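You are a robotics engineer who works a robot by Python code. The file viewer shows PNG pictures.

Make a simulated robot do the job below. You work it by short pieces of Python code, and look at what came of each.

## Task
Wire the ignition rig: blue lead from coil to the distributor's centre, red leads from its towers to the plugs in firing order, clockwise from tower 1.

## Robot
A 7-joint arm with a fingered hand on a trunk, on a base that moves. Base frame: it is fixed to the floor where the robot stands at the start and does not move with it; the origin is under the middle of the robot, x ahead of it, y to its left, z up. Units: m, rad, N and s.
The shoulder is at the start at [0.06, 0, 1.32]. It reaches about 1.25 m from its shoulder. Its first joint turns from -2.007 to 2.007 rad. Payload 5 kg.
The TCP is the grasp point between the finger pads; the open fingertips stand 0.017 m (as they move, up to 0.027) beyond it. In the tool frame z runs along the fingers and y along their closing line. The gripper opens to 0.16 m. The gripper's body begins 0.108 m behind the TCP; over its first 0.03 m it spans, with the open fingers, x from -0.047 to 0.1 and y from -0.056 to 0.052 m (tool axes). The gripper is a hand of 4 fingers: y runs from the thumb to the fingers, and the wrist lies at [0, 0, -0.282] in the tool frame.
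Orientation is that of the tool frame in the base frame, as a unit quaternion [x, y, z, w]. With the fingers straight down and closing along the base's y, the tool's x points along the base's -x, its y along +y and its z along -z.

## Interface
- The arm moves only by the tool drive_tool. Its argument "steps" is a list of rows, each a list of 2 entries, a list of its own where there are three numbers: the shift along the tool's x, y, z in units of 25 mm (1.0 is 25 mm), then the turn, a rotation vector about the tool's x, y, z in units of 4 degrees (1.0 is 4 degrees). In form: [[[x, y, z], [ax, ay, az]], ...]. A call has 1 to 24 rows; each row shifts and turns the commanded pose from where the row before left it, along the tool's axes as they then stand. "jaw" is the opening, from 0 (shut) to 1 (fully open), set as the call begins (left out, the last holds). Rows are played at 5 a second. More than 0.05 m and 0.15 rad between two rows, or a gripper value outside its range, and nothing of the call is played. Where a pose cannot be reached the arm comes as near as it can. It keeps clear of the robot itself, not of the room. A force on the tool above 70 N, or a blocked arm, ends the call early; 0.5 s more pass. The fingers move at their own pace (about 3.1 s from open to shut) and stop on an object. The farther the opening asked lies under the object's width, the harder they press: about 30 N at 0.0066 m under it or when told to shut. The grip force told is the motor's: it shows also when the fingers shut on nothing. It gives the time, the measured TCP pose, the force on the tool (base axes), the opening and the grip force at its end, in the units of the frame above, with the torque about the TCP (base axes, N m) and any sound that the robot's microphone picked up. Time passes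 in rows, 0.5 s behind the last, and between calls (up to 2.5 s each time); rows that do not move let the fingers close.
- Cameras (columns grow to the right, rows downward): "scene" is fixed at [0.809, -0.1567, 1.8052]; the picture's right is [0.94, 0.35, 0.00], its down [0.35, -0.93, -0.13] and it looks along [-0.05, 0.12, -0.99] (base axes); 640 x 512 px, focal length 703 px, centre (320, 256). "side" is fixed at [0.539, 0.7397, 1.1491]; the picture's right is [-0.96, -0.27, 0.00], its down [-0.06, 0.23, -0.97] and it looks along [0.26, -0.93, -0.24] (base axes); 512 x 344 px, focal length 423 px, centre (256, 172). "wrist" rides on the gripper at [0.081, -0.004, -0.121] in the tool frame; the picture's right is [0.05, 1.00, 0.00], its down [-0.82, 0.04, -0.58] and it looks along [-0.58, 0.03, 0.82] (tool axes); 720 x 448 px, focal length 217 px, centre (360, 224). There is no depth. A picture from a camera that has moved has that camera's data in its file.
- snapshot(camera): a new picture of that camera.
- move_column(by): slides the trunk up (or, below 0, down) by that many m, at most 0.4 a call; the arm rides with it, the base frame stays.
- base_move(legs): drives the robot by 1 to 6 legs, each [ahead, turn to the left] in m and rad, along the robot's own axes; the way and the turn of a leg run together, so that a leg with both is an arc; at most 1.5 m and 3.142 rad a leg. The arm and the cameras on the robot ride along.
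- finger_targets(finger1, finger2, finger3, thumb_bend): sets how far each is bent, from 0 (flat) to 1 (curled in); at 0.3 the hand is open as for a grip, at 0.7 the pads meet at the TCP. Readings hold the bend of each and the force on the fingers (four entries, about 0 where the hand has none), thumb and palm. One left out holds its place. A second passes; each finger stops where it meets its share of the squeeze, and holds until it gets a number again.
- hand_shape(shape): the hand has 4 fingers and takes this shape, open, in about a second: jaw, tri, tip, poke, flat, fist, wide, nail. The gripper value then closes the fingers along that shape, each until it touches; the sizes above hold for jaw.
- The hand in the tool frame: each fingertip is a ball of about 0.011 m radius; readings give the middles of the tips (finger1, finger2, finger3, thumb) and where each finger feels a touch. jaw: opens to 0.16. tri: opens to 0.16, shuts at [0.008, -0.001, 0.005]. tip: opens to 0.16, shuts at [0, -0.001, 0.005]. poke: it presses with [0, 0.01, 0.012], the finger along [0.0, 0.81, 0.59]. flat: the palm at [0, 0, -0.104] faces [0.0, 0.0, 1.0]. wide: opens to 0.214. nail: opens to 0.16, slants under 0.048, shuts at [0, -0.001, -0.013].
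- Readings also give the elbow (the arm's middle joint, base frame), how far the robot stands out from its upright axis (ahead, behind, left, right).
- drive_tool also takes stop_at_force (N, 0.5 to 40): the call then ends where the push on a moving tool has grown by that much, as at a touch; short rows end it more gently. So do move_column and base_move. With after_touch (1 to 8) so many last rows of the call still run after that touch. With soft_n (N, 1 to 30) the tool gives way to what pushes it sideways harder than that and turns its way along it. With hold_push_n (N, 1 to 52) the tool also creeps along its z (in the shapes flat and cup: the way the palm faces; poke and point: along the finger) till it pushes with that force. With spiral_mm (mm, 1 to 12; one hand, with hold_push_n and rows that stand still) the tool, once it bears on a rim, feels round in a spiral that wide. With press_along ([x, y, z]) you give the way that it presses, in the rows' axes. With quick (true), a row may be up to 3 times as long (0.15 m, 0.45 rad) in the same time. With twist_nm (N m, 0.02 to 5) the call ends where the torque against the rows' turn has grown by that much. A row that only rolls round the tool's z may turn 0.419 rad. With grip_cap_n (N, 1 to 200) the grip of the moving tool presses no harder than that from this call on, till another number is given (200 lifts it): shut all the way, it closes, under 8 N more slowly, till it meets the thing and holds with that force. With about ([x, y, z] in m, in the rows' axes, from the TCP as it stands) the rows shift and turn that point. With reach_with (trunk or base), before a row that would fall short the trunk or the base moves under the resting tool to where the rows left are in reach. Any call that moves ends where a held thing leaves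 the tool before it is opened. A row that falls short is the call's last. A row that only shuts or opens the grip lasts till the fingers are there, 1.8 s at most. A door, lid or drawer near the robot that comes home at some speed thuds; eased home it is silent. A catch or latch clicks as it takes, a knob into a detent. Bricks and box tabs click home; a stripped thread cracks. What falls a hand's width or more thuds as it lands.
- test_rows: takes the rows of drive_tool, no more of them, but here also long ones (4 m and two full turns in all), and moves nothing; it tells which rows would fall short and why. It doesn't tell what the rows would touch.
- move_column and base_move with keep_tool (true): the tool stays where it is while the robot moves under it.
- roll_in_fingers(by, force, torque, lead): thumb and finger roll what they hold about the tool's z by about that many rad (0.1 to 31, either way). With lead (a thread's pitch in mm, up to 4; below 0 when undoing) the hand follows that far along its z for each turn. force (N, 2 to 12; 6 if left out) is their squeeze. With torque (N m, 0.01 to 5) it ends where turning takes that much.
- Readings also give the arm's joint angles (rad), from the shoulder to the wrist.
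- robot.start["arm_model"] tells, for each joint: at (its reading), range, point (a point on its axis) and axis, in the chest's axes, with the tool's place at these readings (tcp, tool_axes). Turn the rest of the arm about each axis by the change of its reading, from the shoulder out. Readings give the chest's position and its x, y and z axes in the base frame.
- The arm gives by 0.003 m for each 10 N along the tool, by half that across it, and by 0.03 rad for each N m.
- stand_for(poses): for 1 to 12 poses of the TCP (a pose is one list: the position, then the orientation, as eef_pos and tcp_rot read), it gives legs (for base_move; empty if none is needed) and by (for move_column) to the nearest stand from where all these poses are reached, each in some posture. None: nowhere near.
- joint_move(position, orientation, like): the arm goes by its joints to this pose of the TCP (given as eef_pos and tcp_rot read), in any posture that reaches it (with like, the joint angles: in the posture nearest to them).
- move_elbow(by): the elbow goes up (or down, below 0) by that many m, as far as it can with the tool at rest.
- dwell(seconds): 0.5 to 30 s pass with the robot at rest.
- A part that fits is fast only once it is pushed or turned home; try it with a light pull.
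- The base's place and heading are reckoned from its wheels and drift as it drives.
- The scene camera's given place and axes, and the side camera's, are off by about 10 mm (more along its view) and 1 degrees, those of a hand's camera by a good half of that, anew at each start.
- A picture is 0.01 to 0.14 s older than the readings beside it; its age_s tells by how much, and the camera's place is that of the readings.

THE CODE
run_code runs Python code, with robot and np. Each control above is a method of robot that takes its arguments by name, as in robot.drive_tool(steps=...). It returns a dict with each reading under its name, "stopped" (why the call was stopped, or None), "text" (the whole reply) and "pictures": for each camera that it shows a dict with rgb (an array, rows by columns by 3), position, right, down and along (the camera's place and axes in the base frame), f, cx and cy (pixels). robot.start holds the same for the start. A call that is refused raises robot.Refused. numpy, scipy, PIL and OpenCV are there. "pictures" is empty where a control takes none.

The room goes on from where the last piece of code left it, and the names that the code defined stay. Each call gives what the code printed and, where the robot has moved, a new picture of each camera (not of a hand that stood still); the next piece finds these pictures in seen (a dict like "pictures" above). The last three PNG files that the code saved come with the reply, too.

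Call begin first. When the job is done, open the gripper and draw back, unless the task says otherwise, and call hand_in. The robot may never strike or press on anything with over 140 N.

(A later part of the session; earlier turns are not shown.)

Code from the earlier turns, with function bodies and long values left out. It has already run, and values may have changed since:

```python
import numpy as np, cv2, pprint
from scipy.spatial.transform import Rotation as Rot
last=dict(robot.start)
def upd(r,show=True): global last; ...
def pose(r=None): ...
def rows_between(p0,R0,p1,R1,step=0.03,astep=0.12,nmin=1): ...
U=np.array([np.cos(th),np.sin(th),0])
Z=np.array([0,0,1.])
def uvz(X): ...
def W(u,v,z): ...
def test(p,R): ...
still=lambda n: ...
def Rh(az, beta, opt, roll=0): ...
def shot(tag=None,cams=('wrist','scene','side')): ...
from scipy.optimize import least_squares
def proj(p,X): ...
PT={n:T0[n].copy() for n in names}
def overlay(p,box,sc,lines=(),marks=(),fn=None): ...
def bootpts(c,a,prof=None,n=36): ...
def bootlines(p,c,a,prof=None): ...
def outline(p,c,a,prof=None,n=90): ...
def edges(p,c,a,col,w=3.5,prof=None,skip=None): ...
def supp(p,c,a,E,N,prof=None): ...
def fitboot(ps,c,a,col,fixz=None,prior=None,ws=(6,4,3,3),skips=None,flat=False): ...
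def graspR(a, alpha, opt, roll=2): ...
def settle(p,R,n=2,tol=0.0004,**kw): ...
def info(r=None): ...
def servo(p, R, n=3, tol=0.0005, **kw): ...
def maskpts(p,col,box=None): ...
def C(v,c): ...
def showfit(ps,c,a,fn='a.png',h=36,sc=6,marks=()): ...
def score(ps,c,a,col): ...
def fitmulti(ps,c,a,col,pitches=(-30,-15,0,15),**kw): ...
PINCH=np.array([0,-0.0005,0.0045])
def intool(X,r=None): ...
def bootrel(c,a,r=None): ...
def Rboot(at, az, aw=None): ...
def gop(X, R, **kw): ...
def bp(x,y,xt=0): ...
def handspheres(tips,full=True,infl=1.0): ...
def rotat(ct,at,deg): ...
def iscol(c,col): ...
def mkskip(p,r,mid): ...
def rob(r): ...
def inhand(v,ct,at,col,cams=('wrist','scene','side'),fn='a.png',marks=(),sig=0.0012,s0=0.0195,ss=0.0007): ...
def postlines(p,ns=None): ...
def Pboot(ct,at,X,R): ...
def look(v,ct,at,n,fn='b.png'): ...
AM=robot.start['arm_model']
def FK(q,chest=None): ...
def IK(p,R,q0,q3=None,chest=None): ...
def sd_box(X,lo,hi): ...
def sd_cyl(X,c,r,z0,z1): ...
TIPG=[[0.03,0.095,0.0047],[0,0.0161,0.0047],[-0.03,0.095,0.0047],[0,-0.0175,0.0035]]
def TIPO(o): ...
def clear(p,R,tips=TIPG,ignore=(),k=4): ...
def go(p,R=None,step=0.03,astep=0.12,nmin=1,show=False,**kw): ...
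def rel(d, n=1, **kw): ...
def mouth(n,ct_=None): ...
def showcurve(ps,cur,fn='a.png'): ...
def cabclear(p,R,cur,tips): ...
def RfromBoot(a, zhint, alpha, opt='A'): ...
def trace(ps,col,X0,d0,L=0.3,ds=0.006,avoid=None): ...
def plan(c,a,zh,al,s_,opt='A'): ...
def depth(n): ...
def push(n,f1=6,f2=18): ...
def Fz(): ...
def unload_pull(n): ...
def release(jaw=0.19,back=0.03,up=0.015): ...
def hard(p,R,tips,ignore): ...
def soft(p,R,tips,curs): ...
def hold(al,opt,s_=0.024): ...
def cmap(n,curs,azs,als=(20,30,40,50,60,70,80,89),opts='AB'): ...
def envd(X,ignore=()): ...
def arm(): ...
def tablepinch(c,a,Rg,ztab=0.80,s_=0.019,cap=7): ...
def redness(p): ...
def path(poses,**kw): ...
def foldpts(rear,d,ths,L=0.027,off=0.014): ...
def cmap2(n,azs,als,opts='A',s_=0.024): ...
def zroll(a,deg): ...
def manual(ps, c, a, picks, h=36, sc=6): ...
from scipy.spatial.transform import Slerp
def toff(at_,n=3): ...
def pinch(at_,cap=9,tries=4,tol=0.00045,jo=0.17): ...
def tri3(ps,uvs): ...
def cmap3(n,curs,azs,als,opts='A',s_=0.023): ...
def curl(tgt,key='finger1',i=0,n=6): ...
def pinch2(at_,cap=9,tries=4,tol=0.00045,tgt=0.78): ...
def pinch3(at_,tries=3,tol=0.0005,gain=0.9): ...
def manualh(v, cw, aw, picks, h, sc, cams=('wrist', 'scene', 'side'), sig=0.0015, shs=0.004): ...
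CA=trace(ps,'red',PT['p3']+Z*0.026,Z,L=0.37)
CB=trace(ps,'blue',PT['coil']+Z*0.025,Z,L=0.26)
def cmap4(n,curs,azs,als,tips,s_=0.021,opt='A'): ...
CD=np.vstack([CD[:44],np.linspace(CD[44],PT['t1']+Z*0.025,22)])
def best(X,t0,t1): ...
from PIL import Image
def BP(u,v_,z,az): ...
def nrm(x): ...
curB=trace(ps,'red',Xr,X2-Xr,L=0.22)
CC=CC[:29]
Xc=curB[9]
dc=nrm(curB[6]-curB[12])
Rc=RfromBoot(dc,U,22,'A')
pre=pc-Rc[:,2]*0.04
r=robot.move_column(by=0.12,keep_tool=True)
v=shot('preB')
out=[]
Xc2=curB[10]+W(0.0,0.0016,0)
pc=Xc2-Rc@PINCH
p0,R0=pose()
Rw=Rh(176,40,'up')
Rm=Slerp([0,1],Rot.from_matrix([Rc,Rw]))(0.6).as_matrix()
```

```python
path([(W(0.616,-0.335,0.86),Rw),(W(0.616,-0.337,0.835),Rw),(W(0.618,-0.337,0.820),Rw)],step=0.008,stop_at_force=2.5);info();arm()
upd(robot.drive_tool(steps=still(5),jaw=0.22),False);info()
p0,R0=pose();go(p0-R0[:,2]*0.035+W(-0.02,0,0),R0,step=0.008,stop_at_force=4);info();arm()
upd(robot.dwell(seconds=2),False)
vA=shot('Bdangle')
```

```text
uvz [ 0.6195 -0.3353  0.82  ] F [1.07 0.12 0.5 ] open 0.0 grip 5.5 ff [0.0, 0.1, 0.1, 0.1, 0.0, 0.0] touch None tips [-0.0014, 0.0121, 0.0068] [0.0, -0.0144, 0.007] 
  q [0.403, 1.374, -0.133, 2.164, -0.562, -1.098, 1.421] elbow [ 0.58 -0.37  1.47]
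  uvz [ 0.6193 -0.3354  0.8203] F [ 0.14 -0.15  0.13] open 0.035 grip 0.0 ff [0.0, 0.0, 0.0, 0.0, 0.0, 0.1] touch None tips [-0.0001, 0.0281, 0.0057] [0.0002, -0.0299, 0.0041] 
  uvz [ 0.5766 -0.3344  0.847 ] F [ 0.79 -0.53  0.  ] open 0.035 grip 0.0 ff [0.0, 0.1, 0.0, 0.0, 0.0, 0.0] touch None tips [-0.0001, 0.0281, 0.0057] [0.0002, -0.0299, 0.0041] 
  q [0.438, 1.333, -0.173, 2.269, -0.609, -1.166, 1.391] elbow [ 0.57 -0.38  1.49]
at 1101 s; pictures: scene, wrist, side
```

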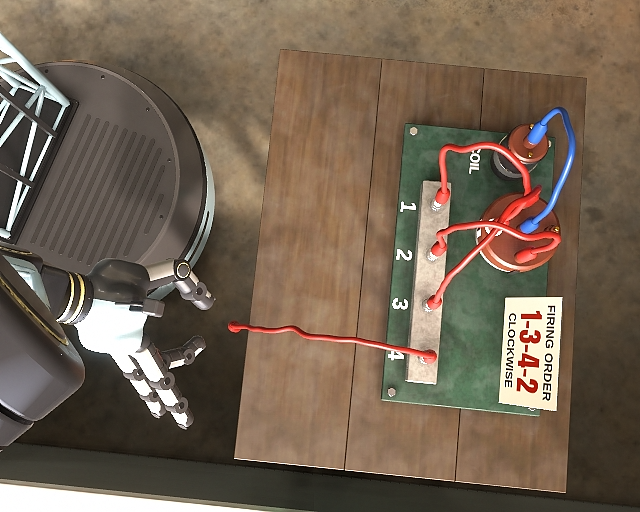

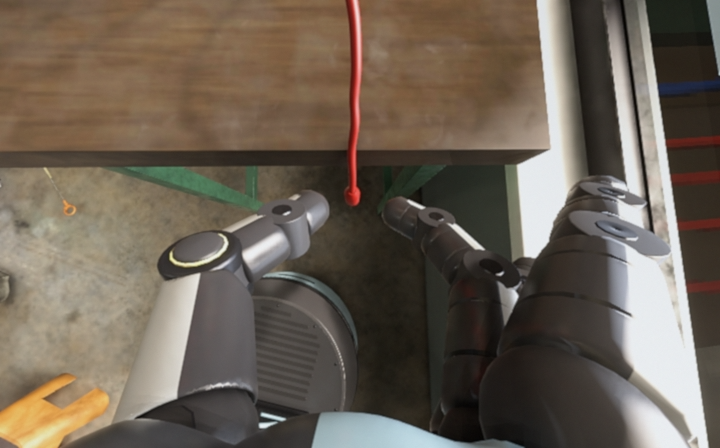

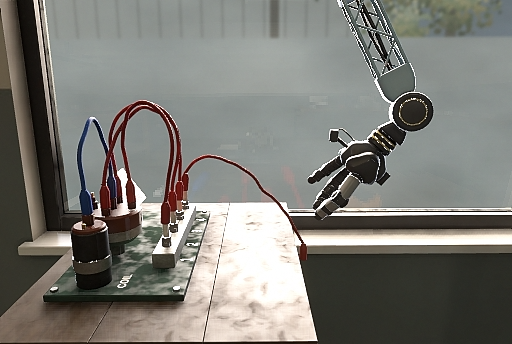

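```python
lo,hi=np.array(AM['range']).T
def IKb(p,R,q0,chest,m=0.08):
    def f(q):
        pp,RR,J=FK(q,chest);return np.concatenate([(pp-p)*10,Rot.from_matrix(RR.T@R).as_rotvec(),(q-q0)*0.003])
    o=least_squares(f,np.clip(q0,lo+m+1e-3,hi-m-1e-3),bounds=(lo+m,hi-m));pp,RR,J=FK(o.x,chest);return o.x,np.linalg.norm(pp-p),Rot.from_matrix(RR.T@R).magnitude(),J
print([ (k,last[k]) for k in last if 'base' in k or 'chest' in k or 'stands' in k])
for dx in (0.06,0.10,0.13):
  for cz in (1.25,1.35):
    for al in (50,55,62):
        ctt,att=hold(al,'A',0.023);R1=Rboot(att,345);s=''
        for dz in (-0.017,0.10):
            p1=Pboot(ctt,att,PT['tE']+Z*dz,R1);q_,e,ea,J=IKb(p1,R1,np.array([0.0,1.2,-0.5,0.8,-2.6,-1.6,2.0]),np.array([0.141+dx,0,cz]))
            s+=' %s e %.3f %.2f elb %s |'%(q_.round(2),e,ea,uvz(J[3]).round(2))
        print(dx,cz,al,s)
```

```text
[('stands out', [0.6, 0.31, 0.35, 0.35]), ('chest position', [0.1404, 0.0001, 1.4118]), ('chest axes', [[1.0, 0.0003, -0.0001], [-0.0003, 1.0, 0.0001], [0.0001, -0.0001, 1.0]])]
0.06 1.25 50  [-0.17  1.48 -0.32  0.41 -2.78 -1.93  1.61] e 0.001 0.05 elb [ 0.75 -0.13  1.26] | [-0.2   1.27 -0.35  0.59 -2.78 -1.93  1.57] e 0.002 0.09 elb [ 0.74 -0.11  1.36] |
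0.06 1.25 55  [-0.21  1.42 -0.4   0.53 -2.72 -1.84  1.56] e 0.000 0.00 elb [ 0.75 -0.11  1.29] | [-0.21  1.27 -0.36  0.58 -2.78 -1.93  1.57] e 0.000 0.01 elb [ 0.74 -0.11  1.36] |
0.06 1.25 62  [-0.25  1.28 -0.37  0.8  -2.77 -1.6   1.53] e 0.000 0.00 elb [ 0.74 -0.09  1.35] | [-0.26  1.15 -0.39  0.8  -2.78 -1.73  1.53] e 0.000 0.00 elb [ 0.72 -0.09  1.42] |
0.06 1.35 50  [-0.14  1.68 -0.37  0.18 -2.7  -1.92  1.64] e 0.003 0.07 elb [ 0.74 -0.15  1.26] | [-0.17  1.44 -0.32  0.44 -2.78 -1.93  1.6 ] e 0.001 0.05 elb [ 0.75 -0.13  1.37] |
0.06 1.35 55  [-0.17  1.64 -0.44  0.27 -2.66 -1.86  1.61] e 0.000 0.00 elb [ 0.74 -0.14  1.28] | [-0.21  1.4  -0.4   0.55 -2.73 -1.85  1.56] e 0.000 0.00 elb [ 0.75 -0.11  1.4 ] |
0.06 1.35 62  [-0.24  1.43 -0.37  0.71 -2.73 -1.54  1.53] e 0.000 0.00 elb [ 0.75 -0.1   1.38] | [-0.25  1.26 -0.37  0.81 -2.77 -1.62  1.53] e 0.000 0.00 elb [ 0.74 -0.09  1.46] |
0.1 1.25 50  [-0.23  1.36 -0.36  0.71 -2.77 -1.82  1.54] e 0.000 0.00 elb [ 0.79 -0.11  1.32] | [-0.24  1.21 -0.39  0.75 -2.78 -1.93  1.54] e 0.000 0.00 elb [ 0.77 -0.11  1.39] |
0.1 1.25 55  [-0.25  1.27 -0.36  0.85 -2.78 -1.68  1.52] e 0.000 0.00 elb [ 0.78 -0.1   1.36] | [-0.27  1.14 -0.4   0.87 -2.78 -1.8   1.51] e 0.000 0.00 elb [ 0.76 -0.09  1.42] |
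0.1 1.25 62  [-0.29  1.18 -0.36  1.03 -2.78 -1.49  1.5 ] e 0.000 0.00 elb [ 0.77 -0.08  1.4 ] | [-0.31  1.05 -0.42  1.03 -2.78 -1.62  1.49] e 0.000 0.00 elb [ 0.74 -0.08  1.46] |
0.1 1.35 50  [-0.21  1.53 -0.38  0.56 -2.72 -1.79  1.56] e 0.000 0.00 elb [ 0.79 -0.12  1.33] | [-0.23  1.33 -0.36  0.72 -2.77 -1.83  1.54] e 0.000 0.00 elb [ 0.78 -0.11  1.43] |
0.1 1.35 55  [-0.24  1.43 -0.35  0.76 -2.75 -1.62  1.53] e 0.000 0.00 elb [ 0.79 -0.11  1.38] | [-0.26  1.25 -0.36  0.86 -2.78 -1.69  1.52] e 0.000 0.00 elb [ 0.78 -0.1   1.47] |
0.1 1.35 62  [-0.27  1.32 -0.34  0.96 -2.77 -1.41  1.5 ] e 0.000 0.00 elb [ 0.78 -0.09  1.44] | [-0.29  1.16 -0.37  1.03 -2.78 -1.5   1.5 ] e 0.000 0.00 elb [ 0.76 -0.08  1.51] |
0.13 1.25 50  [-0.27  1.27 -0.36  0.91 -2.78 -1.72  1.51] e 0.000 0.00 elb [ 0.81 -0.1   1.36] | [-0.29  1.13 -0.41  0.93 -2.78 -1.84  1.5 ] e 0.000 0.00 elb [ 0.79 -0.09  1.43] |
0.13 1.25 55  [-0.29  1.2  -0.37  1.02 -2.78 -1.59  1.49] e 0.000 0.00 elb [ 0.8  -0.09  1.39] | [-0.32  1.07 -0.42  1.04 -2.78 -1.72  1.48] e 0.000 0.00 elb [ 0.78 -0.08  1.46] |
0.13 1.25 62  [-0.31  1.12 -0.37  1.17 -2.78 -1.41  1.48] e 0.000 0.00 elb [ 0.79 -0.08  1.43] | [-0.35  0.99 -0.44  1.17 -2.78 -1.55  1.47] e 0.000 0.00 elb [ 0.76 -0.07  1.49] |
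0.13 1.35 50  [-0.24  1.42 -0.34  0.81 -2.77 -1.66  1.52] e 0.000 0.00 elb [ 0.82 -0.11  1.38] | [-0.27  1.25 -0.37  0.92 -2.78 -1.73  1.51] e 0.000 0.00 elb [ 0.81 -0.1   1.47] |
0.13 1.35 55  [-0.26  1.35 -0.33  0.94 -2.78 -1.52  1.51] e 0.000 0.00 elb [ 0.81 -0.1   1.42] | [-0.29  1.18 -0.37  1.03 -2.78 -1.61  1.49] e 0.000 0.00 elb [ 0.8  -0.09  1.5 ] |
0.13 1.35 62  [-0.29  1.25 -0.32  1.11 -2.78 -1.33  1.49] e 0.000 0.00 elb [ 0.81 -0.09  1.47] | [-0.32  1.1  -0.38  1.17 -2.78 -1.43  1.48] e 0.000 0.00 elb [ 0.78 -0.08  1.54] |
at 1101 s; pictures: none, as the robot has not moved
```

```python
ps=[C(vA,k) for k in ('wrist','scene','side')]
X=tri3(ps,[(353,196),(233,327),(302,252)]);print(uvz(X))
c,a,Es,res=fitboot(ps,X-Z*0.016,-Z,'red',prior=lambda cc,aa:(aa+Z)/0.02);print(uvz(c),uvz(a),res)
showfit(ps,c,a,h=24,sc=10)
ctg,atg=hold(55,'A',0.023);ctg=ctg+[0,0.0018,0]
Rg=Rboot(atg,168);pg=Pboot(ctg,atg,c,Rg);print(clear(pg,Rg,TIPO(0.028),k=2),'|',clear(pg,Rg,TIPG,k=2))
q0=np.array(last['joint angles'])
for cz in (1.35,1.41,1.47):
    for p_ in (pg-U*0.03,pg,pg+W(-0.012,0,0.11),W(0.66,-0.34,0.95),W(0.74,-0.37,1.02)):
        q_,e,ea,J=IKb(p_,Rg,q0,np.array([0.241,0,cz]),m=0.03);print(cz,q_.round(2),round(e,4),round(ea,3),'elbow',uvz(J[3]).round(2),'wrist',uvz(J[5]).round(2))
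```

```text
tri res mm [ 1.2 -1.2  2.5 -0.5  3.5  0. ]
[ 0.6145 -0.3342  0.7381]
[ 0.6142 -0.3343  0.7196] [-0.02    0.0057 -0.9998] [0.64, 0.18, 0.37]
table 15 wall 187 | table 14 board 214
1.35 [ 0.48  1.47 -0.17  2.35 -0.48 -1.28  1.35] 0.0 0.0 elbow [ 0.65 -0.43  1.36] wrist [ 0.42 -0.3   0.98]
1.35 [ 0.44  1.44 -0.15  2.32 -0.44 -1.23  1.37] 0.0 0.0 elbow [ 0.67 -0.41  1.37] wrist [ 0.45 -0.3   0.98]
1.35 [ 0.44  1.21 -0.2   2.53 -0.51 -1.21  1.39] 0.0 0.0 elbow [ 0.65 -0.4   1.49] wrist [ 0.44 -0.3   1.09]
1.35 [-0.03  1.02 -0.59  2.54 -0.76 -1.13  1.95] 0.0038 0.074 elbow [ 0.72 -0.21  1.58] wrist [ 0.51 -0.33  1.18]
1.35 [ 0.36  0.68 -0.1   2.47 -0.57 -0.65  1.66] 0.0 0.0 elbow [ 0.57 -0.29  1.71] wrist [ 0.58 -0.34  1.25]
1.41 [ 0.49  1.58 -0.16  2.22 -0.46 -1.27  1.34] 0.0 0.0 elbow [ 0.65 -0.43  1.36] wrist [ 0.42 -0.3   0.98]
1.41 [ 0.45  1.56 -0.13  2.2  -0.42 -1.22  1.36] 0.0 0.0 elbow [ 0.66 -0.41  1.37] wrist [ 0.45 -0.3   0.98]
1.41 [ 0.45  1.35 -0.17  2.43 -0.48 -1.24  1.37] 0.0 0.0 elbow [ 0.66 -0.41  1.48] wrist [ 0.44 -0.3   1.09]
1.41 [ 0.37  1.06 -0.16  2.5  -0.47 -1.04  1.47] 0.0 0.0 elbow [ 0.65 -0.36  1.62] wrist [ 0.5  -0.31  1.18]
1.41 [ 0.34  0.84 -0.12  2.42 -0.51 -0.75  1.6 ] 0.0 0.0 elbow [ 0.62 -0.31  1.71] wrist [ 0.58 -0.34  1.25]
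1.47 [ 0.5   1.69 -0.14  2.09 -0.44 -1.25  1.34] 0.0 0.0 elbow [ 0.64 -0.42  1.37] wrist [ 0.42 -0.3   0.98]
1.47 [ 0.46  1.67 -0.12  2.07 -0.41 -1.2   1.36] 0.0 0.0 elbow [ 0.65 -0.41  1.38] wrist [ 0.45 -0.3   0.98]
1.47 [ 0.46  1.47 -0.15  2.31 -0.45 -1.25  1.36] 0.0 0.0 elbow [ 0.66 -0.42  1.48] wrist [ 0.44 -0.3   1.09]
1.47 [ 0.38  1.21 -0.14  2.41 -0.43 -1.1   1.44] 0.0 0.0 elbow [ 0.67 -0.38  1.61] wrist [ 0.5  -0.31  1.18]
1.47 [ 0.34  0.99 -0.11  2.36 -0.46 -0.84  1.56] 0.0 0.0 elbow [ 0.65 -0.33  1.71] wrist [ 0.58 -0.34  1.25]
at 1101 s; pictures: a.png
```

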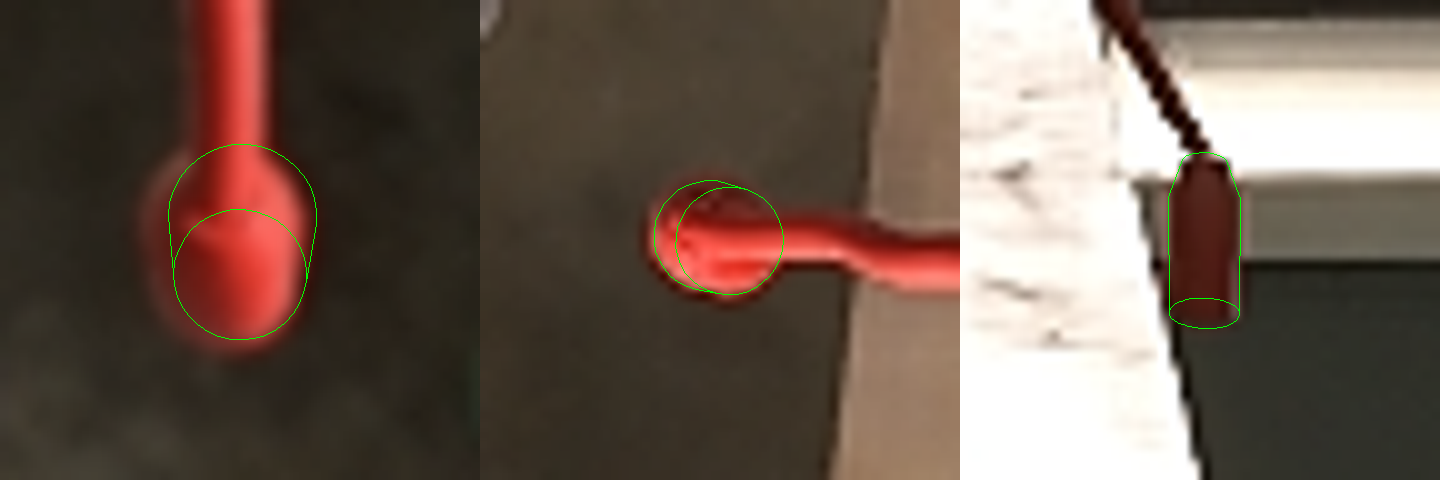

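```python
r=robot.move_column(by=0.05,keep_tool=True);upd(r,False);print(last['chest position']);arm()
r=robot.base_move(legs=[[0.10,0]],keep_tool=True);upd(r,False);print(r['text'][-600:]);print(last['chest position']);arm();info()
v=shot('afterbase')
showfit([C(v,k) for k in ('wrist','scene','side')],c,a,h=24,sc=10)
```

```text
[0.1401, 0.001, 1.4627]
  q [0.438, 1.443, -0.164, 2.171, -0.588, -1.178, 1.388] elbow [ 0.57 -0.38  1.49]
]
opening: 0.035
finger_force: 0.2
shape: tip
bend: [0.01, 0.61, 0.03, 0.62]
finger forces: [0.1, 0.0, 0.0, 0.0, 0.1, 0.0]
fingertips: [[0.0296, 0.1252, -0.0145], [-0.0001, 0.0281, 0.0057], [-0.0301, 0.1222, -0.0127], [0.0002, -0.0299, 0.0041]]
joint angles: [0.513, 1.546, -0.234, 2.271, -0.644, -1.367, 1.281]
elbow: [0.734, -0.2547, 1.4379]
trunk travel left (down, up): [-0.822, 0.168]
robot x, y, heading: [0.2405, 0.0005, -0.006]
stands out: [0.588, 0.31, 0.35, 0.35]
chest position: [0.2427, -0.0003, 1.4659]
chest axes: [[1.0, -0.0011, -0.0001], [0.0011, 1.0, 0.0001], [0.0001, -0.0001, 1.0]]
[0.2427, -0.0003, 1.4659]
  q [0.513, 1.546, -0.234, 2.271, -0.644, -1.367, 1.281] elbow [ 0.64 -0.44  1.44]
  uvz [ 0.5785 -0.3345  0.8467] F [-0.24  0.27 -0.4 ] open 0.035 grip 0.2 ff [0.1, 0.0, 0.0, 0.0, 0.1, 0.0] touch None tips [-0.0001, 0.0281, 0.0057] [0.0002, -0.0299, 0.0041]
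at 1106 s; pictures: scene, wrist, side, a.png
```

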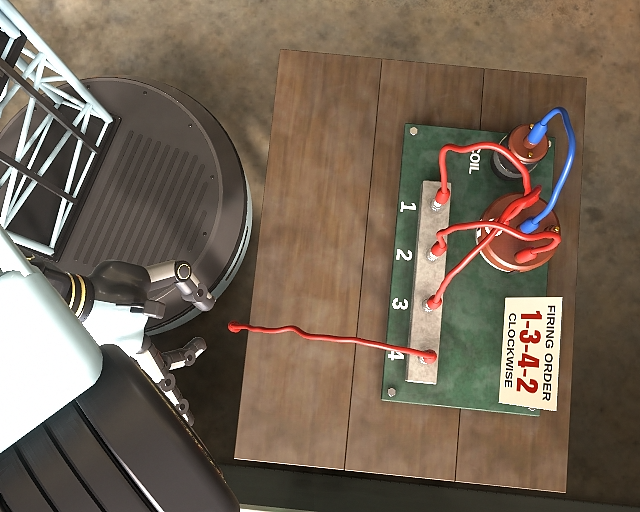

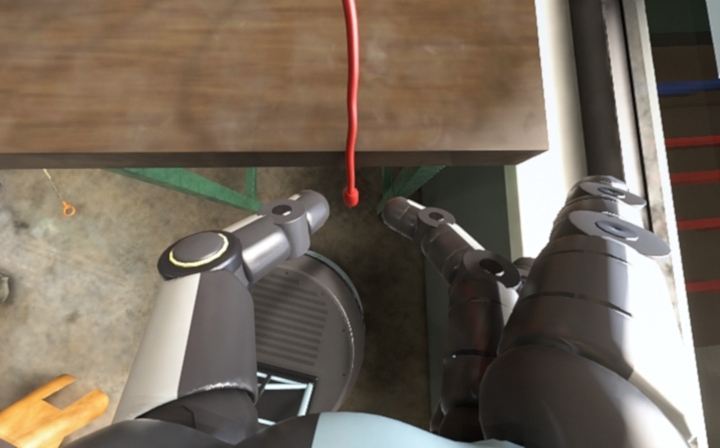

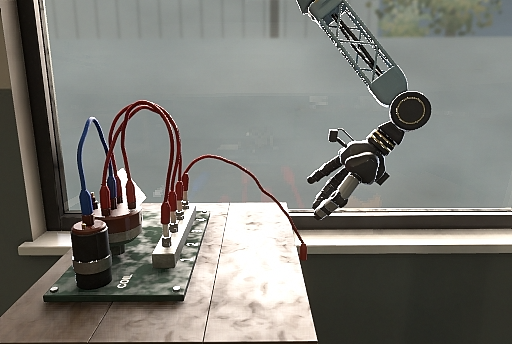

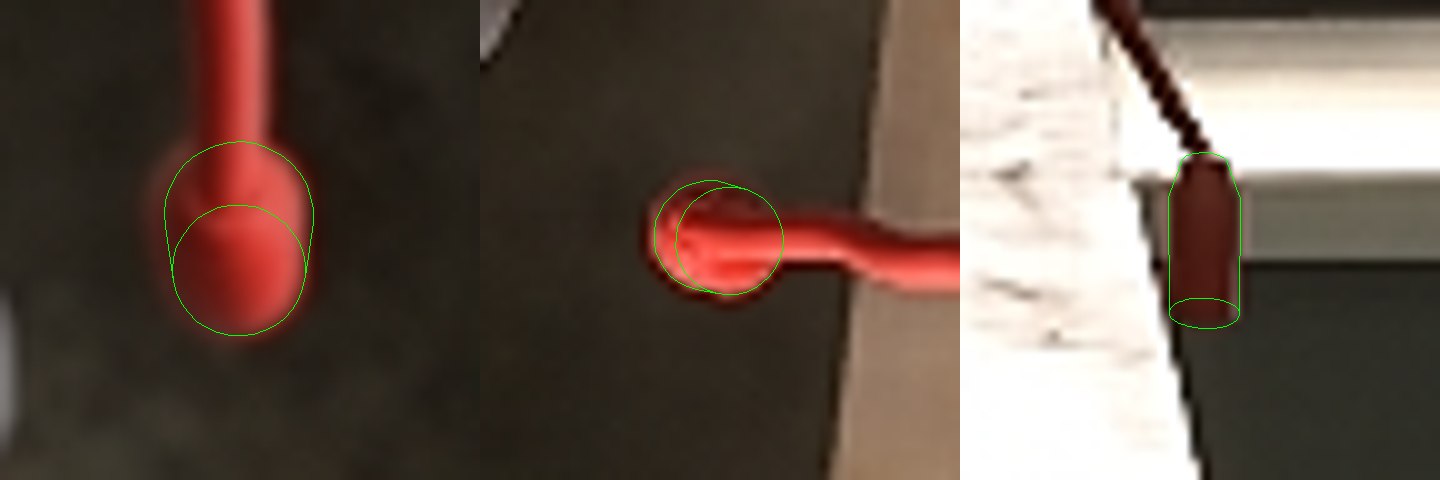

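```python
def BPx(ct_,at_,u,v_,z,az): R_=Rboot(at_,az);return (Pboot(ct_,at_,W(u,v_,z),R_),R_)
WPS=[(0.66,-.34,.93,168),(0.76,-.38,1.03,190),(0.87,-.39,1.08,230),(0.98,-.35,1.06,275),(1.06,-.28,1.03,315),(1.065,-.19,.99,345),(1.052,-.182,.955,345),(1.027,-.175,.912,345)]
p0,R0=pose();rows=[]
for w in WPS:
    p_,R_=BPx(ctg,atg,*w);rows+=rows_between(p0,R0,p_,R_,0.2,0.35);p0,R0=p_,R_;print(w,len(rows),clear(p_,R_,TIPG,k=3),round(soft(p_,R_,TIPG,[CA,CB,CC,CD])[0],3))
print(robot.test_rows(steps=rows)['text'])
fw=np.cross(atg,[0,1,0]);fw/=np.linalg.norm(fw);fw*=np.sign(fw[2]);fwW=Rg@fw
pre=pg-fwW*0.03
upd(robot.move_elbow(by=0.03),False);arm()
go(W(0.562,-0.327,0.80),Rg,step=0.015,jaw=0.2);arm();go(pre,Rg,step=0.012,stop_at_force=4);servo(pre,Rg,n=1);info();arm()
vB=shot('Bdangle2')
ps=[C(vB,'wrist'),C(vA,'side')]
c2,a2,Es,res=fitboot(ps,c+W(-0.0005,0.001,0),-Z,'red',prior=lambda cc,aa:(aa+Z)/0.01);print(uvz(c2),uvz(a2),res)
showfit([C(vB,k) for k in ('wrist','scene','side')],c2,a2,h=24,sc=10)
```

```text
(0.66, -0.34, 0.93, 168) 1 table 128 p4 207 wall 208 0.207
(0.76, -0.38, 1.03, 190) 3 p4_cable 152 wall 168 p4 169 0.147
(0.87, -0.39, 1.08, 230) 5 wall 75 p4_cable 146 p3_cable 173 0.123
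(0.98, -0.35, 1.06, 275) 8 wall 76 card 135 p4_cable 139 0.102
(1.06, -0.28, 1.03, 315) 10 tS_cable 111 card 117 tC_cable 127 0.084
(1.065, -0.19, 0.99, 345) 12 tS_cable 64 tC_cable 67 coil_cable 76 0.05
(1.052, -0.182, 0.955, 345) 13 tS_cable 42 tE 43 tS 46 0.039
(1.027, -0.175, 0.912, 345) 14 tE 1 tS 14 tC 16 0.021
would fall short: row 12 (row 12: the arm is stretched; short by 0.038 m and 0.209 rad; another posture of the arm reaches the last pose; with reach_with the robot looks for a place from which the rows are in reach)
fingertips at the last pose, as now bent (base frame): [[1.022, 0.225, 0.967], [1.035, 0.128, 0.933], [1.07, 0.222, 0.93], [1.037, 0.07, 0.934]]
  q [0.73, 1.515, -0.099, 2.265, -0.679, -1.222, 1.087] elbow [ 0.56 -0.5   1.45]
  q [0.733, 1.597, -0.051, 2.229, -0.503, -1.201, 1.098] elbow [ 0.56 -0.5   1.42]
  uvz [ 0.5826 -0.3256  0.7466] F [ 0.19 -0.05 -0.3 ] open 0.0326 grip 0.0 ff [0.0, 0.1, 0.0, 0.0, 0.1, 0.0] touch None tips [0.0012, 0.0257, 0.0059] [0.0001, -0.0291, 0.0032] 
  q [0.712, 1.677, -0.019, 2.1, -0.476, -1.145, 1.115] elbow [ 0.56 -0.49  1.37]
[ 0.6136 -0.3335  0.7212] [-0.0659 -0.0198 -0.9976] [0.19, 0.25]
at 1113 s; pictures: scene, wrist, side, a.png
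```

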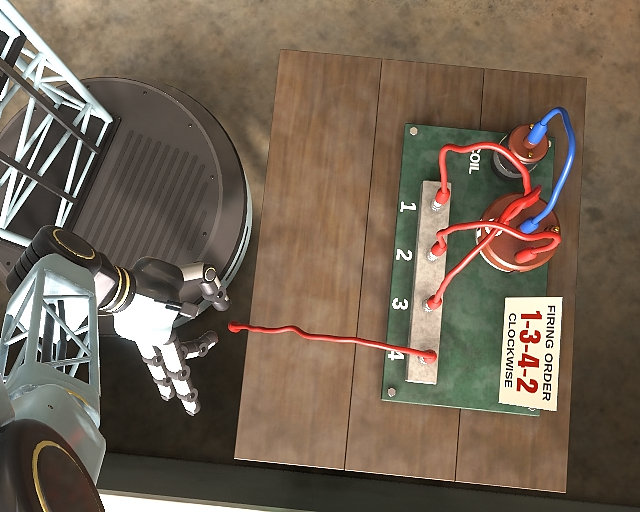

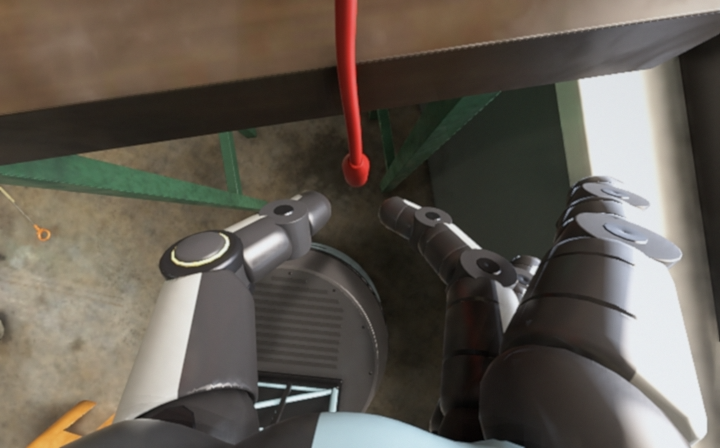

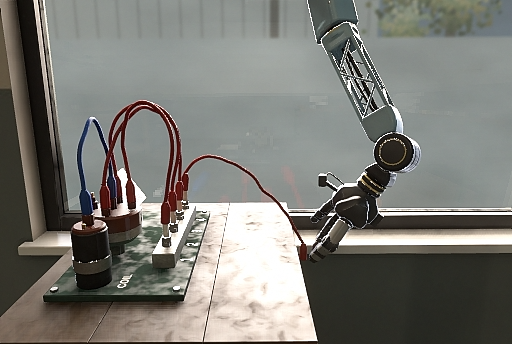

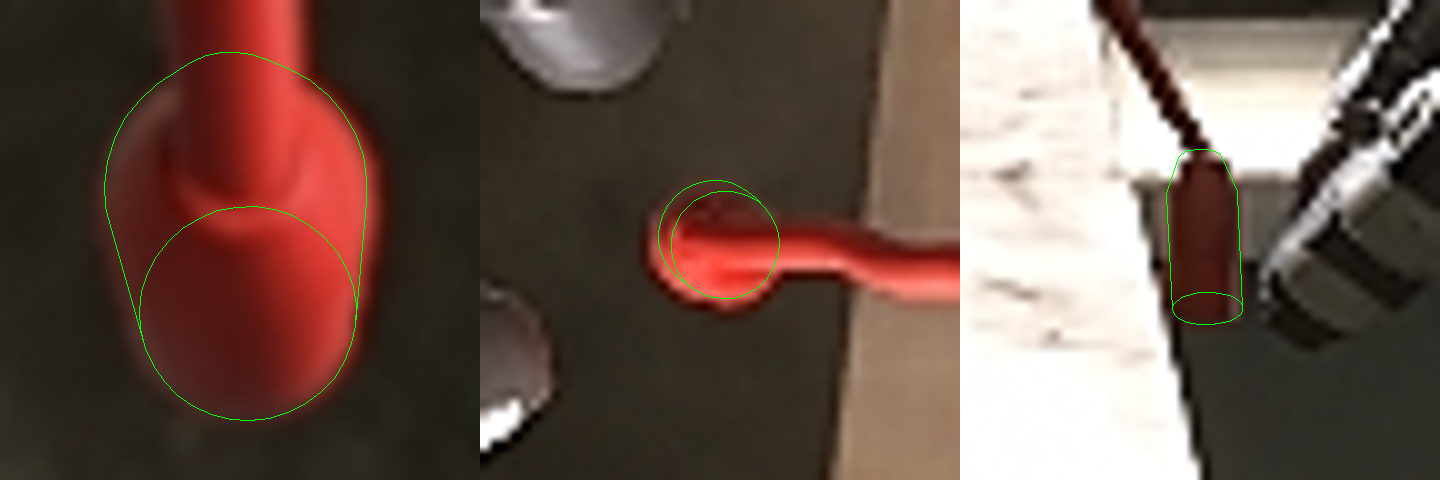

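```python
WPS=[(0.66,-.34,.93,168),(0.76,-.38,1.03,190),(0.87,-.39,1.08,230),(0.98,-.35,1.06,275),(1.04,-.27,1.03,310),(1.042,-.20,.99,338),(1.04,-.18,.955,345),(1.027,-.175,.912,345)]
p0,R0=pose();rows=[]
for w in WPS:
    p_,R_=BPx(ctg,atg,*w);rows+=rows_between(p0,R0,p_,R_,0.2,0.3);p0,R0=p_,R_;print(w,len(rows),clear(p_,R_,TIPG,k=3),round(soft(p_,R_,TIPG,[CA,CB,CC,CD])[0],3))
print(robot.test_rows(steps=rows)['text'])
```

```text
(0.66, -0.34, 0.93, 168) 2 table 128 p4 207 wall 208 0.207
(0.76, -0.38, 1.03, 190) 4 p4_cable 152 wall 168 p4 169 0.147
(0.87, -0.39, 1.08, 230) 7 wall 75 p4_cable 146 p3_cable 173 0.123
(0.98, -0.35, 1.06, 275) 10 wall 76 card 135 p4_cable 139 0.102
(1.04, -0.27, 1.03, 310) 13 tS_cable 96 tC_cable 111 tS 116 0.064
(1.042, -0.2, 0.99, 338) 15 tS_cable 43 tC_cable 51 tS 63 0.025
(1.04, -0.18, 0.955, 345) 16 tS_cable 31 tC 35 tC_cable 36 0.028
(1.027, -0.175, 0.912, 345) 17 tE 1 tS 14 tC 16 0.021
every row is in reach
fingertips at the last pose, as now bent (base frame): [[1.022, 0.224, 0.971], [1.035, 0.125, 0.936], [1.069, 0.22, 0.933], [1.036, 0.07, 0.938]]
at 1113 s; pictures: scene, wrist, side
```

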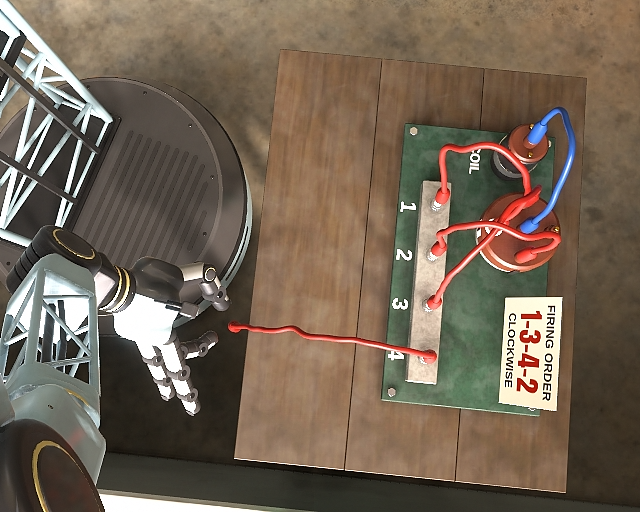

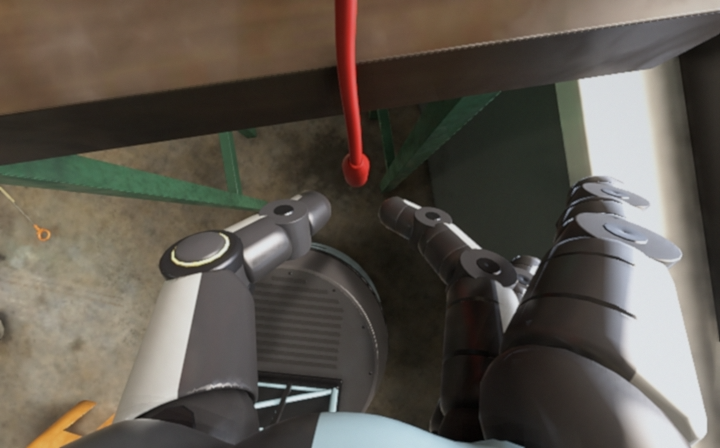

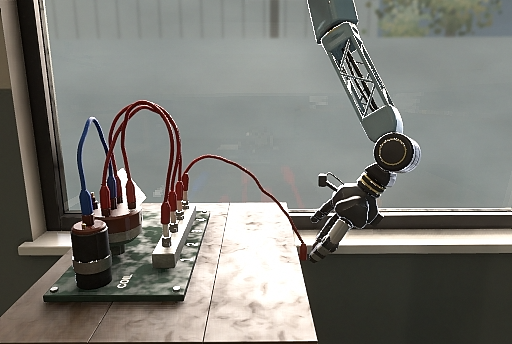

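```python
c3=W(0.6146,-0.3334,0.7203);pg=Pboot(ctg,atg,c3,Rg)
go(pg,Rg,step=0.008,stop_at_force=4);servo(pg,Rg,n=2);info();arm()
ok=pinch(atg,cap=9,jo=0.19);print(ok);info()
```

```text
uvz [ 0.6122 -0.3321  0.7466] F [ 0.28 -0.49 -1.4 ] open 0.0326 grip 0.0 ff [0.1, 0.0, 0.0, 0.1, 0.0, 0.0] touch None tips [0.0012, 0.0257, 0.0059] [0.0001, -0.0291, 0.0032] 
  q [0.689, 1.658, 0.017, 2.077, -0.431, -1.107, 1.117] elbow [ 0.58 -0.48  1.39]
  touch mid [0.5 1.  4.5] outward 0.38 / 0.74  along -0.35 / -0.11 mm N 7.3 open 0.0145 t 1119.6
  touch mid [-0.  -1.   4.5] outward -0.11 / -0.23  along -0.07 / 0.20 mm N 7.8 open 0.0139 t 1126.1
True
  uvz [ 0.6142 -0.332   0.7479] F [ 0.1   0.07 -0.19] open 0.0139 grip 9.0 ff [0.0, 7.8, 0.0, 0.1, 7.8, 0.0] touch [None, [-0.0004, 0.007, 0.0061], None, [0.0003, -0.0094, 0.0027]] tips [-0.0001, 0.0149, 0.0062] [0.0006, -0.0188, 0.0027]
at 1126 s; pictures: scene, wrist, side
```

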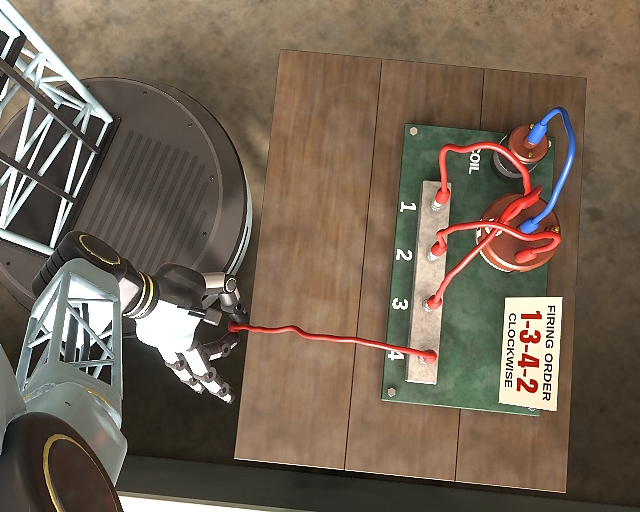

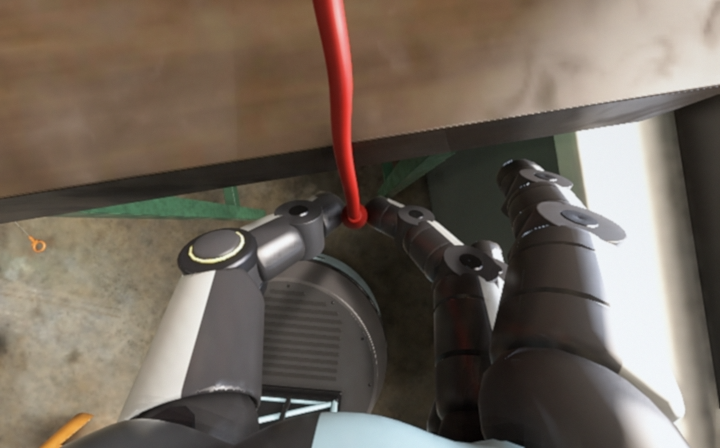

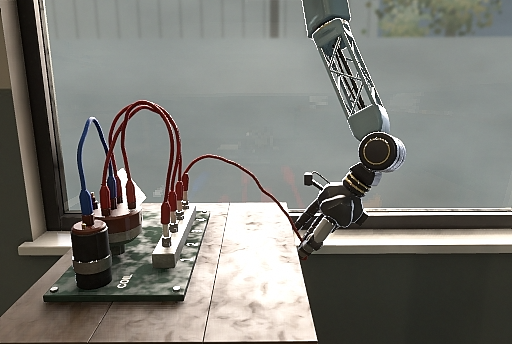

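```python
upd(robot.drive_tool(steps=still(3),jaw=0.0,grip_cap_n=18),False);toff(atg,n=2)
p0,R0=pose()
for ws in ([(p0+W(-0.012,0.003,0.035),Rg),(p0+W(-0.012,0.008,0.11),Rg)],[(W(0.66,-0.325,0.93),Rg)],[(W(0.72,-0.34,1.0),Rg)]):
    path(ws,step=0.02);info();arm()
    if uvz(last['elbow'])[1]<-0.52:break
toff(atg,n=1)
v=shot('Bheld2');ct,at=inhand(v,ctg,atg,'red',s0=0.0235,ss=0.001,sig=0.002)
```

```text
touch mid [-0.1  0.1  4.9] outward 0.09 / 0.08  along 0.30 / 0.37 mm N 15.7 open 0.0128 t 1127.7
  uvz [ 0.6012 -0.3247  0.8592] F [ 0.04 -0.22  0.5 ] open 0.0127 grip 18.2 ff [0.1, 15.7, 0.0, 0.0, 15.7, 0.0] touch [None, [0.0004, 0.008, 0.0061], None, [-0.0007, -0.0084, 0.0044]] tips [-0.0001, 0.0149, 0.0062] [0.0002, -0.0186, 0.0029] 
  q [0.695, 1.45, 0.005, 2.328, -0.445, -1.147, 1.108] elbow [ 0.58 -0.49  1.49]
  uvz [ 0.6577 -0.3259  0.9285] F [ 0.13 -0.66 -0.1 ] open 0.0127 grip 17.9 ff [0.0, 15.8, 0.1, 0.0, 15.9, 0.1] touch [None, [-0.0002, 0.0075, 0.006], None, [-0.0001, -0.0083, 0.0044]] tips [-0.0001, 0.0149, 0.0062] [0.0002, -0.0186, 0.0029] 
  q [0.627, 1.258, 0.079, 2.403, -0.342, -1.042, 1.143] elbow [ 0.6  -0.46  1.58]
  uvz [ 0.723  -0.3393  1.0007] F [ 0.03  0.1  -0.1 ] open 0.0127 grip 18.2 ff [0.1, 15.8, 0.0, 0.1, 15.7, 0.0] touch [None, [-0.0008, 0.008, 0.0056], None, [0.0002, -0.0079, 0.004]] tips [-0.0001, 0.0149, 0.0062] [0.0002, -0.0186, 0.0029] 
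  q [0.586, 1.047, 0.152, 2.412, -0.269, -0.85, 1.199] elbow [ 0.6  -0.42  1.68]
  touch mid [-0.  -0.1  4.9] outward 0.13 / 0.12  along 0.27 / 0.34 mm N 15.8 open 0.0127 t 1133.0
  n [36, 0, 15] [1.03, None, 0.16] world [ 0.7277 -0.3381  0.9731] [ 0.1228  0.1416 -0.9823] fixed-cam shift [-0.0016 -0.0001  0.0005]
  boot in tool [-0.012 -0.002  0.025] [-0.4929 -0.1657  0.8541] s=23.7 mm off y 2.5, outward -0.1 mm alpha 58.7
at 1133 s; pictures: scene, wrist, side, a.png
```

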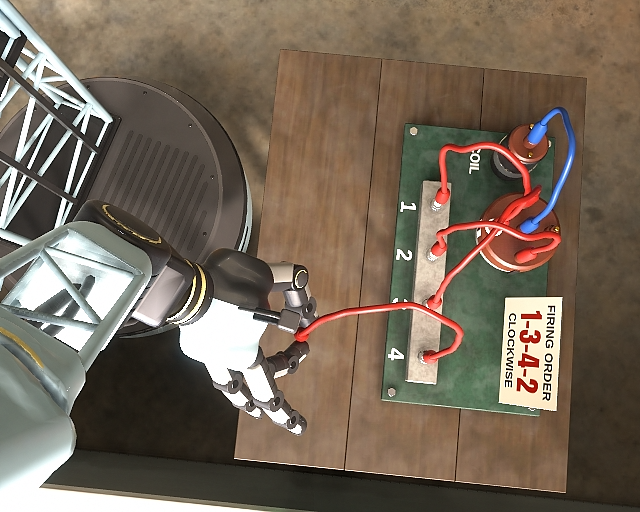

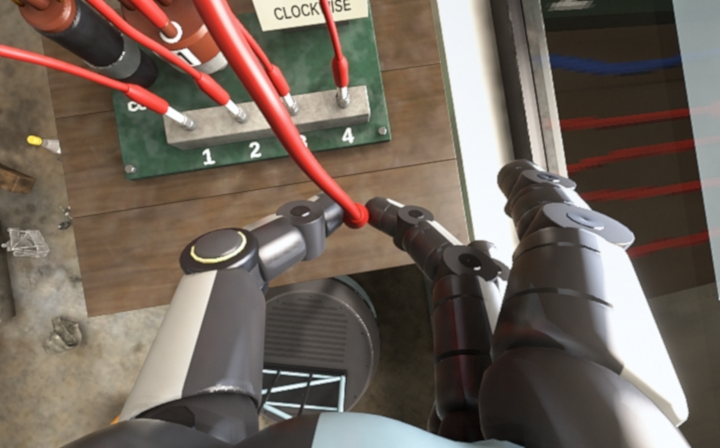

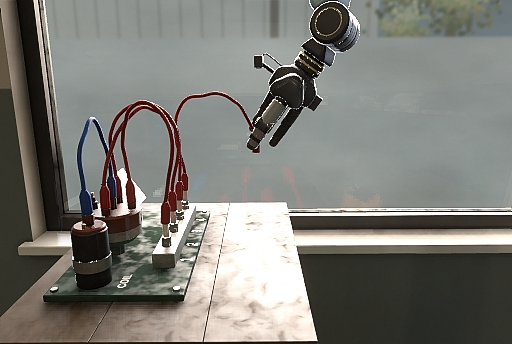

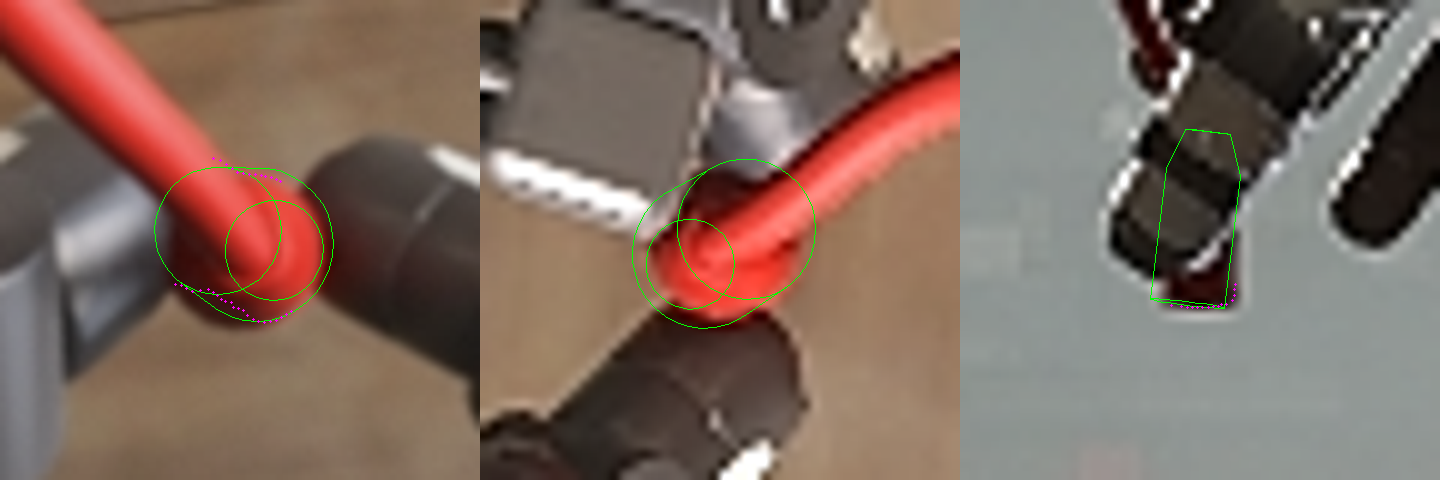

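```python
ct,at=hold(55,'A',0.0235);ct=ct+[0,0.0015,0]
path([BP(0.79,-0.375,1.02,195)],step=0.02,astep=0.08);info();arm()
r=robot.move_column(by=-0.14,keep_tool=True);upd(r,False);print(last['chest position']);arm()
print(test(*BP(0.87,-0.40,1.08,228)).split('\n')[0])
path([BP(0.87,-0.40,1.08,228)],step=0.02,astep=0.08);info();arm();toff(at,n=1)
```

```text
uvz [ 0.7866 -0.3753  1.0462] F [0.67 0.54 0.3 ] open 0.0124 grip 18.5 ff [0.0, 15.9, 0.0, 0.0, 15.8, 0.0] touch [None, [-0.0004, 0.0081, 0.006], None, [0.0002, -0.0081, 0.0043]] tips [-0.0001, 0.0149, 0.0062] [0.0002, -0.0186, 0.0029] 
  q [0.812, 0.953, 0.326, 2.196, -0.922, -0.365, 1.312] elbow [ 0.51 -0.45  1.72]
[0.2429, 0.0, 1.33]
  q [1.162, 0.782, 0.757, 2.278, -1.136, -0.051, 1.546] elbow [ 0.37 -0.45  1.66]
every row is in reach
  uvz [ 0.8681 -0.4025  1.1078] F [-0.38 -0.62  0.3 ] open 0.0124 grip 18.0 ff [0.1, 16.2, 0.1, 0.0, 16.1, 0.0] touch [None, [-0.0007, 0.0078, 0.0062], None, [-0.0003, -0.0078, 0.0046]] tips [-0.0001, 0.0149, 0.0062] [0.0002, -0.0186, 0.0029] 
  q [1.34, 1.29, 1.354, 1.857, -0.864, 0.848, 0.668] elbow [ 0.32 -0.56  1.46]
  touch mid [-0.4 -0.4  4.6] outward -0.33 / -0.34  along 0.23 / 0.30 mm N 16.2 open 0.0124 t 1140.6
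at 1141 s; pictures: scene, wrist, side
```

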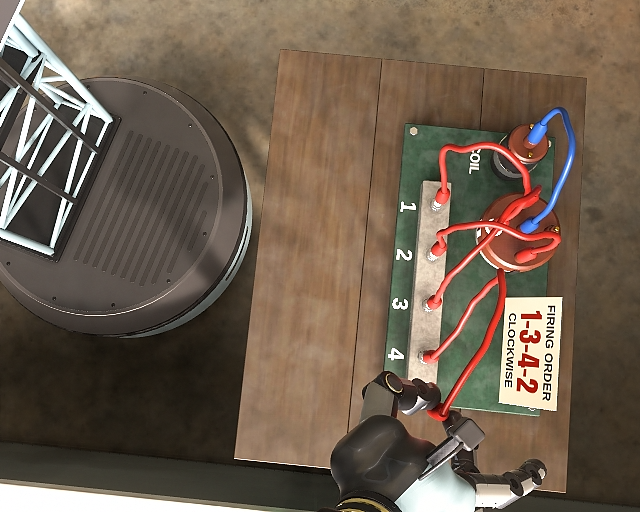

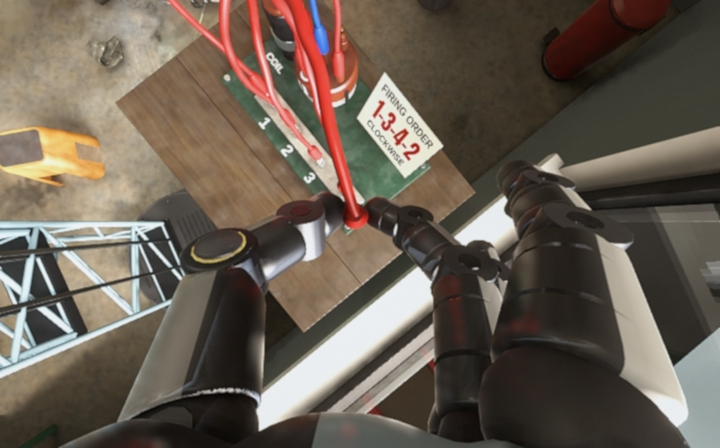

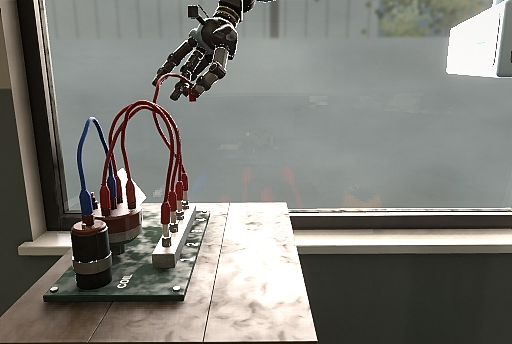

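```python
r=robot.move_elbow(by=0.25);upd(r,False);print(r['stopped']);arm();info();toff(at,n=1)
p0,R0=pose();rows=[]
WPS=[(0.98,-.35,1.06,275),(1.04,-.27,1.03,310),(1.042,-.20,.99,338),(1.04,-.18,.955,345),(1.027,-.175,.912,345)]
q_=np.array(last['joint angles'])
for w in WPS:
    p_,R_=BP(*w);rows+=rows_between(p0,R0,p_,R_,0.2,0.3);p0,R0=p_,R_
    q_,e,ea,J=IKb(p_,R_,q_,None);print(w,q_.round(2),round(e,4),'elbow',uvz(J[3]).round(2),'wrist',uvz(J[5]).round(2))
print(robot.test_rows(steps=rows)['text'])
```

```text
None
  q [0.616, 0.681, 0.164, 1.859, 0.763, 0.787, -0.625] elbow [ 0.52 -0.34  1.69]
  uvz [ 0.8681 -0.4026  1.1074] F [-0.05 -0.19  0.1 ] open 0.0123 grip 18.3 ff [0.1, 16.0, 0.1, 0.0, 16.0, 0.0] touch [None, [0.0004, 0.0075, 0.0056], None, [0.0001, -0.0095, 0.0035]] tips [-0.0001, 0.0149, 0.0062] [0.0002, -0.0186, 0.0029] 
  touch mid [ 0.1 -0.5  4.8] outward 0.20 / 0.18  along 0.11 / 0.18 mm N 16.0 open 0.0123 t 1144.9
(0.98, -0.35, 1.06, 275) [ 0.37  0.98  0.15  1.27  0.37  1.29 -0.8 ] 0.0 elbow [ 0.65 -0.34  1.57] wrist [ 0.99 -0.51  1.32]
(1.04, -0.27, 1.03, 310) [ 0.15  1.22  0.16  0.85  0.15  1.62 -1.05] 0.0 elbow [ 0.74 -0.27  1.46] wrist [ 1.14 -0.4   1.29]
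(1.042, -0.2, 0.99, 338) [-0.01  1.3   0.17  0.76 -0.03  1.69 -1.34] 0.0 elbow [ 0.77 -0.2   1.42] wrist [ 1.19 -0.26  1.25]
(1.04, -0.18, 0.955, 345) [-0.05  1.34  0.16  0.75 -0.08  1.67 -1.42] 0.0 elbow [ 0.78 -0.18  1.4 ] wrist [ 1.2  -0.22  1.21]
(1.027, -0.175, 0.912, 345) [-0.05  1.37  0.16  0.8  -0.08  1.59 -1.42] 0.0 elbow [ 0.78 -0.18  1.39] wrist [ 1.19 -0.22  1.17]
every row is in reach
fingertips at the last pose, as now bent (base frame): [[1.014, 0.197, 0.954], [1.037, 0.117, 0.935], [1.063, 0.196, 0.92], [1.039, 0.084, 0.938]]
at 1145 s; pictures: scene, wrist, side
```

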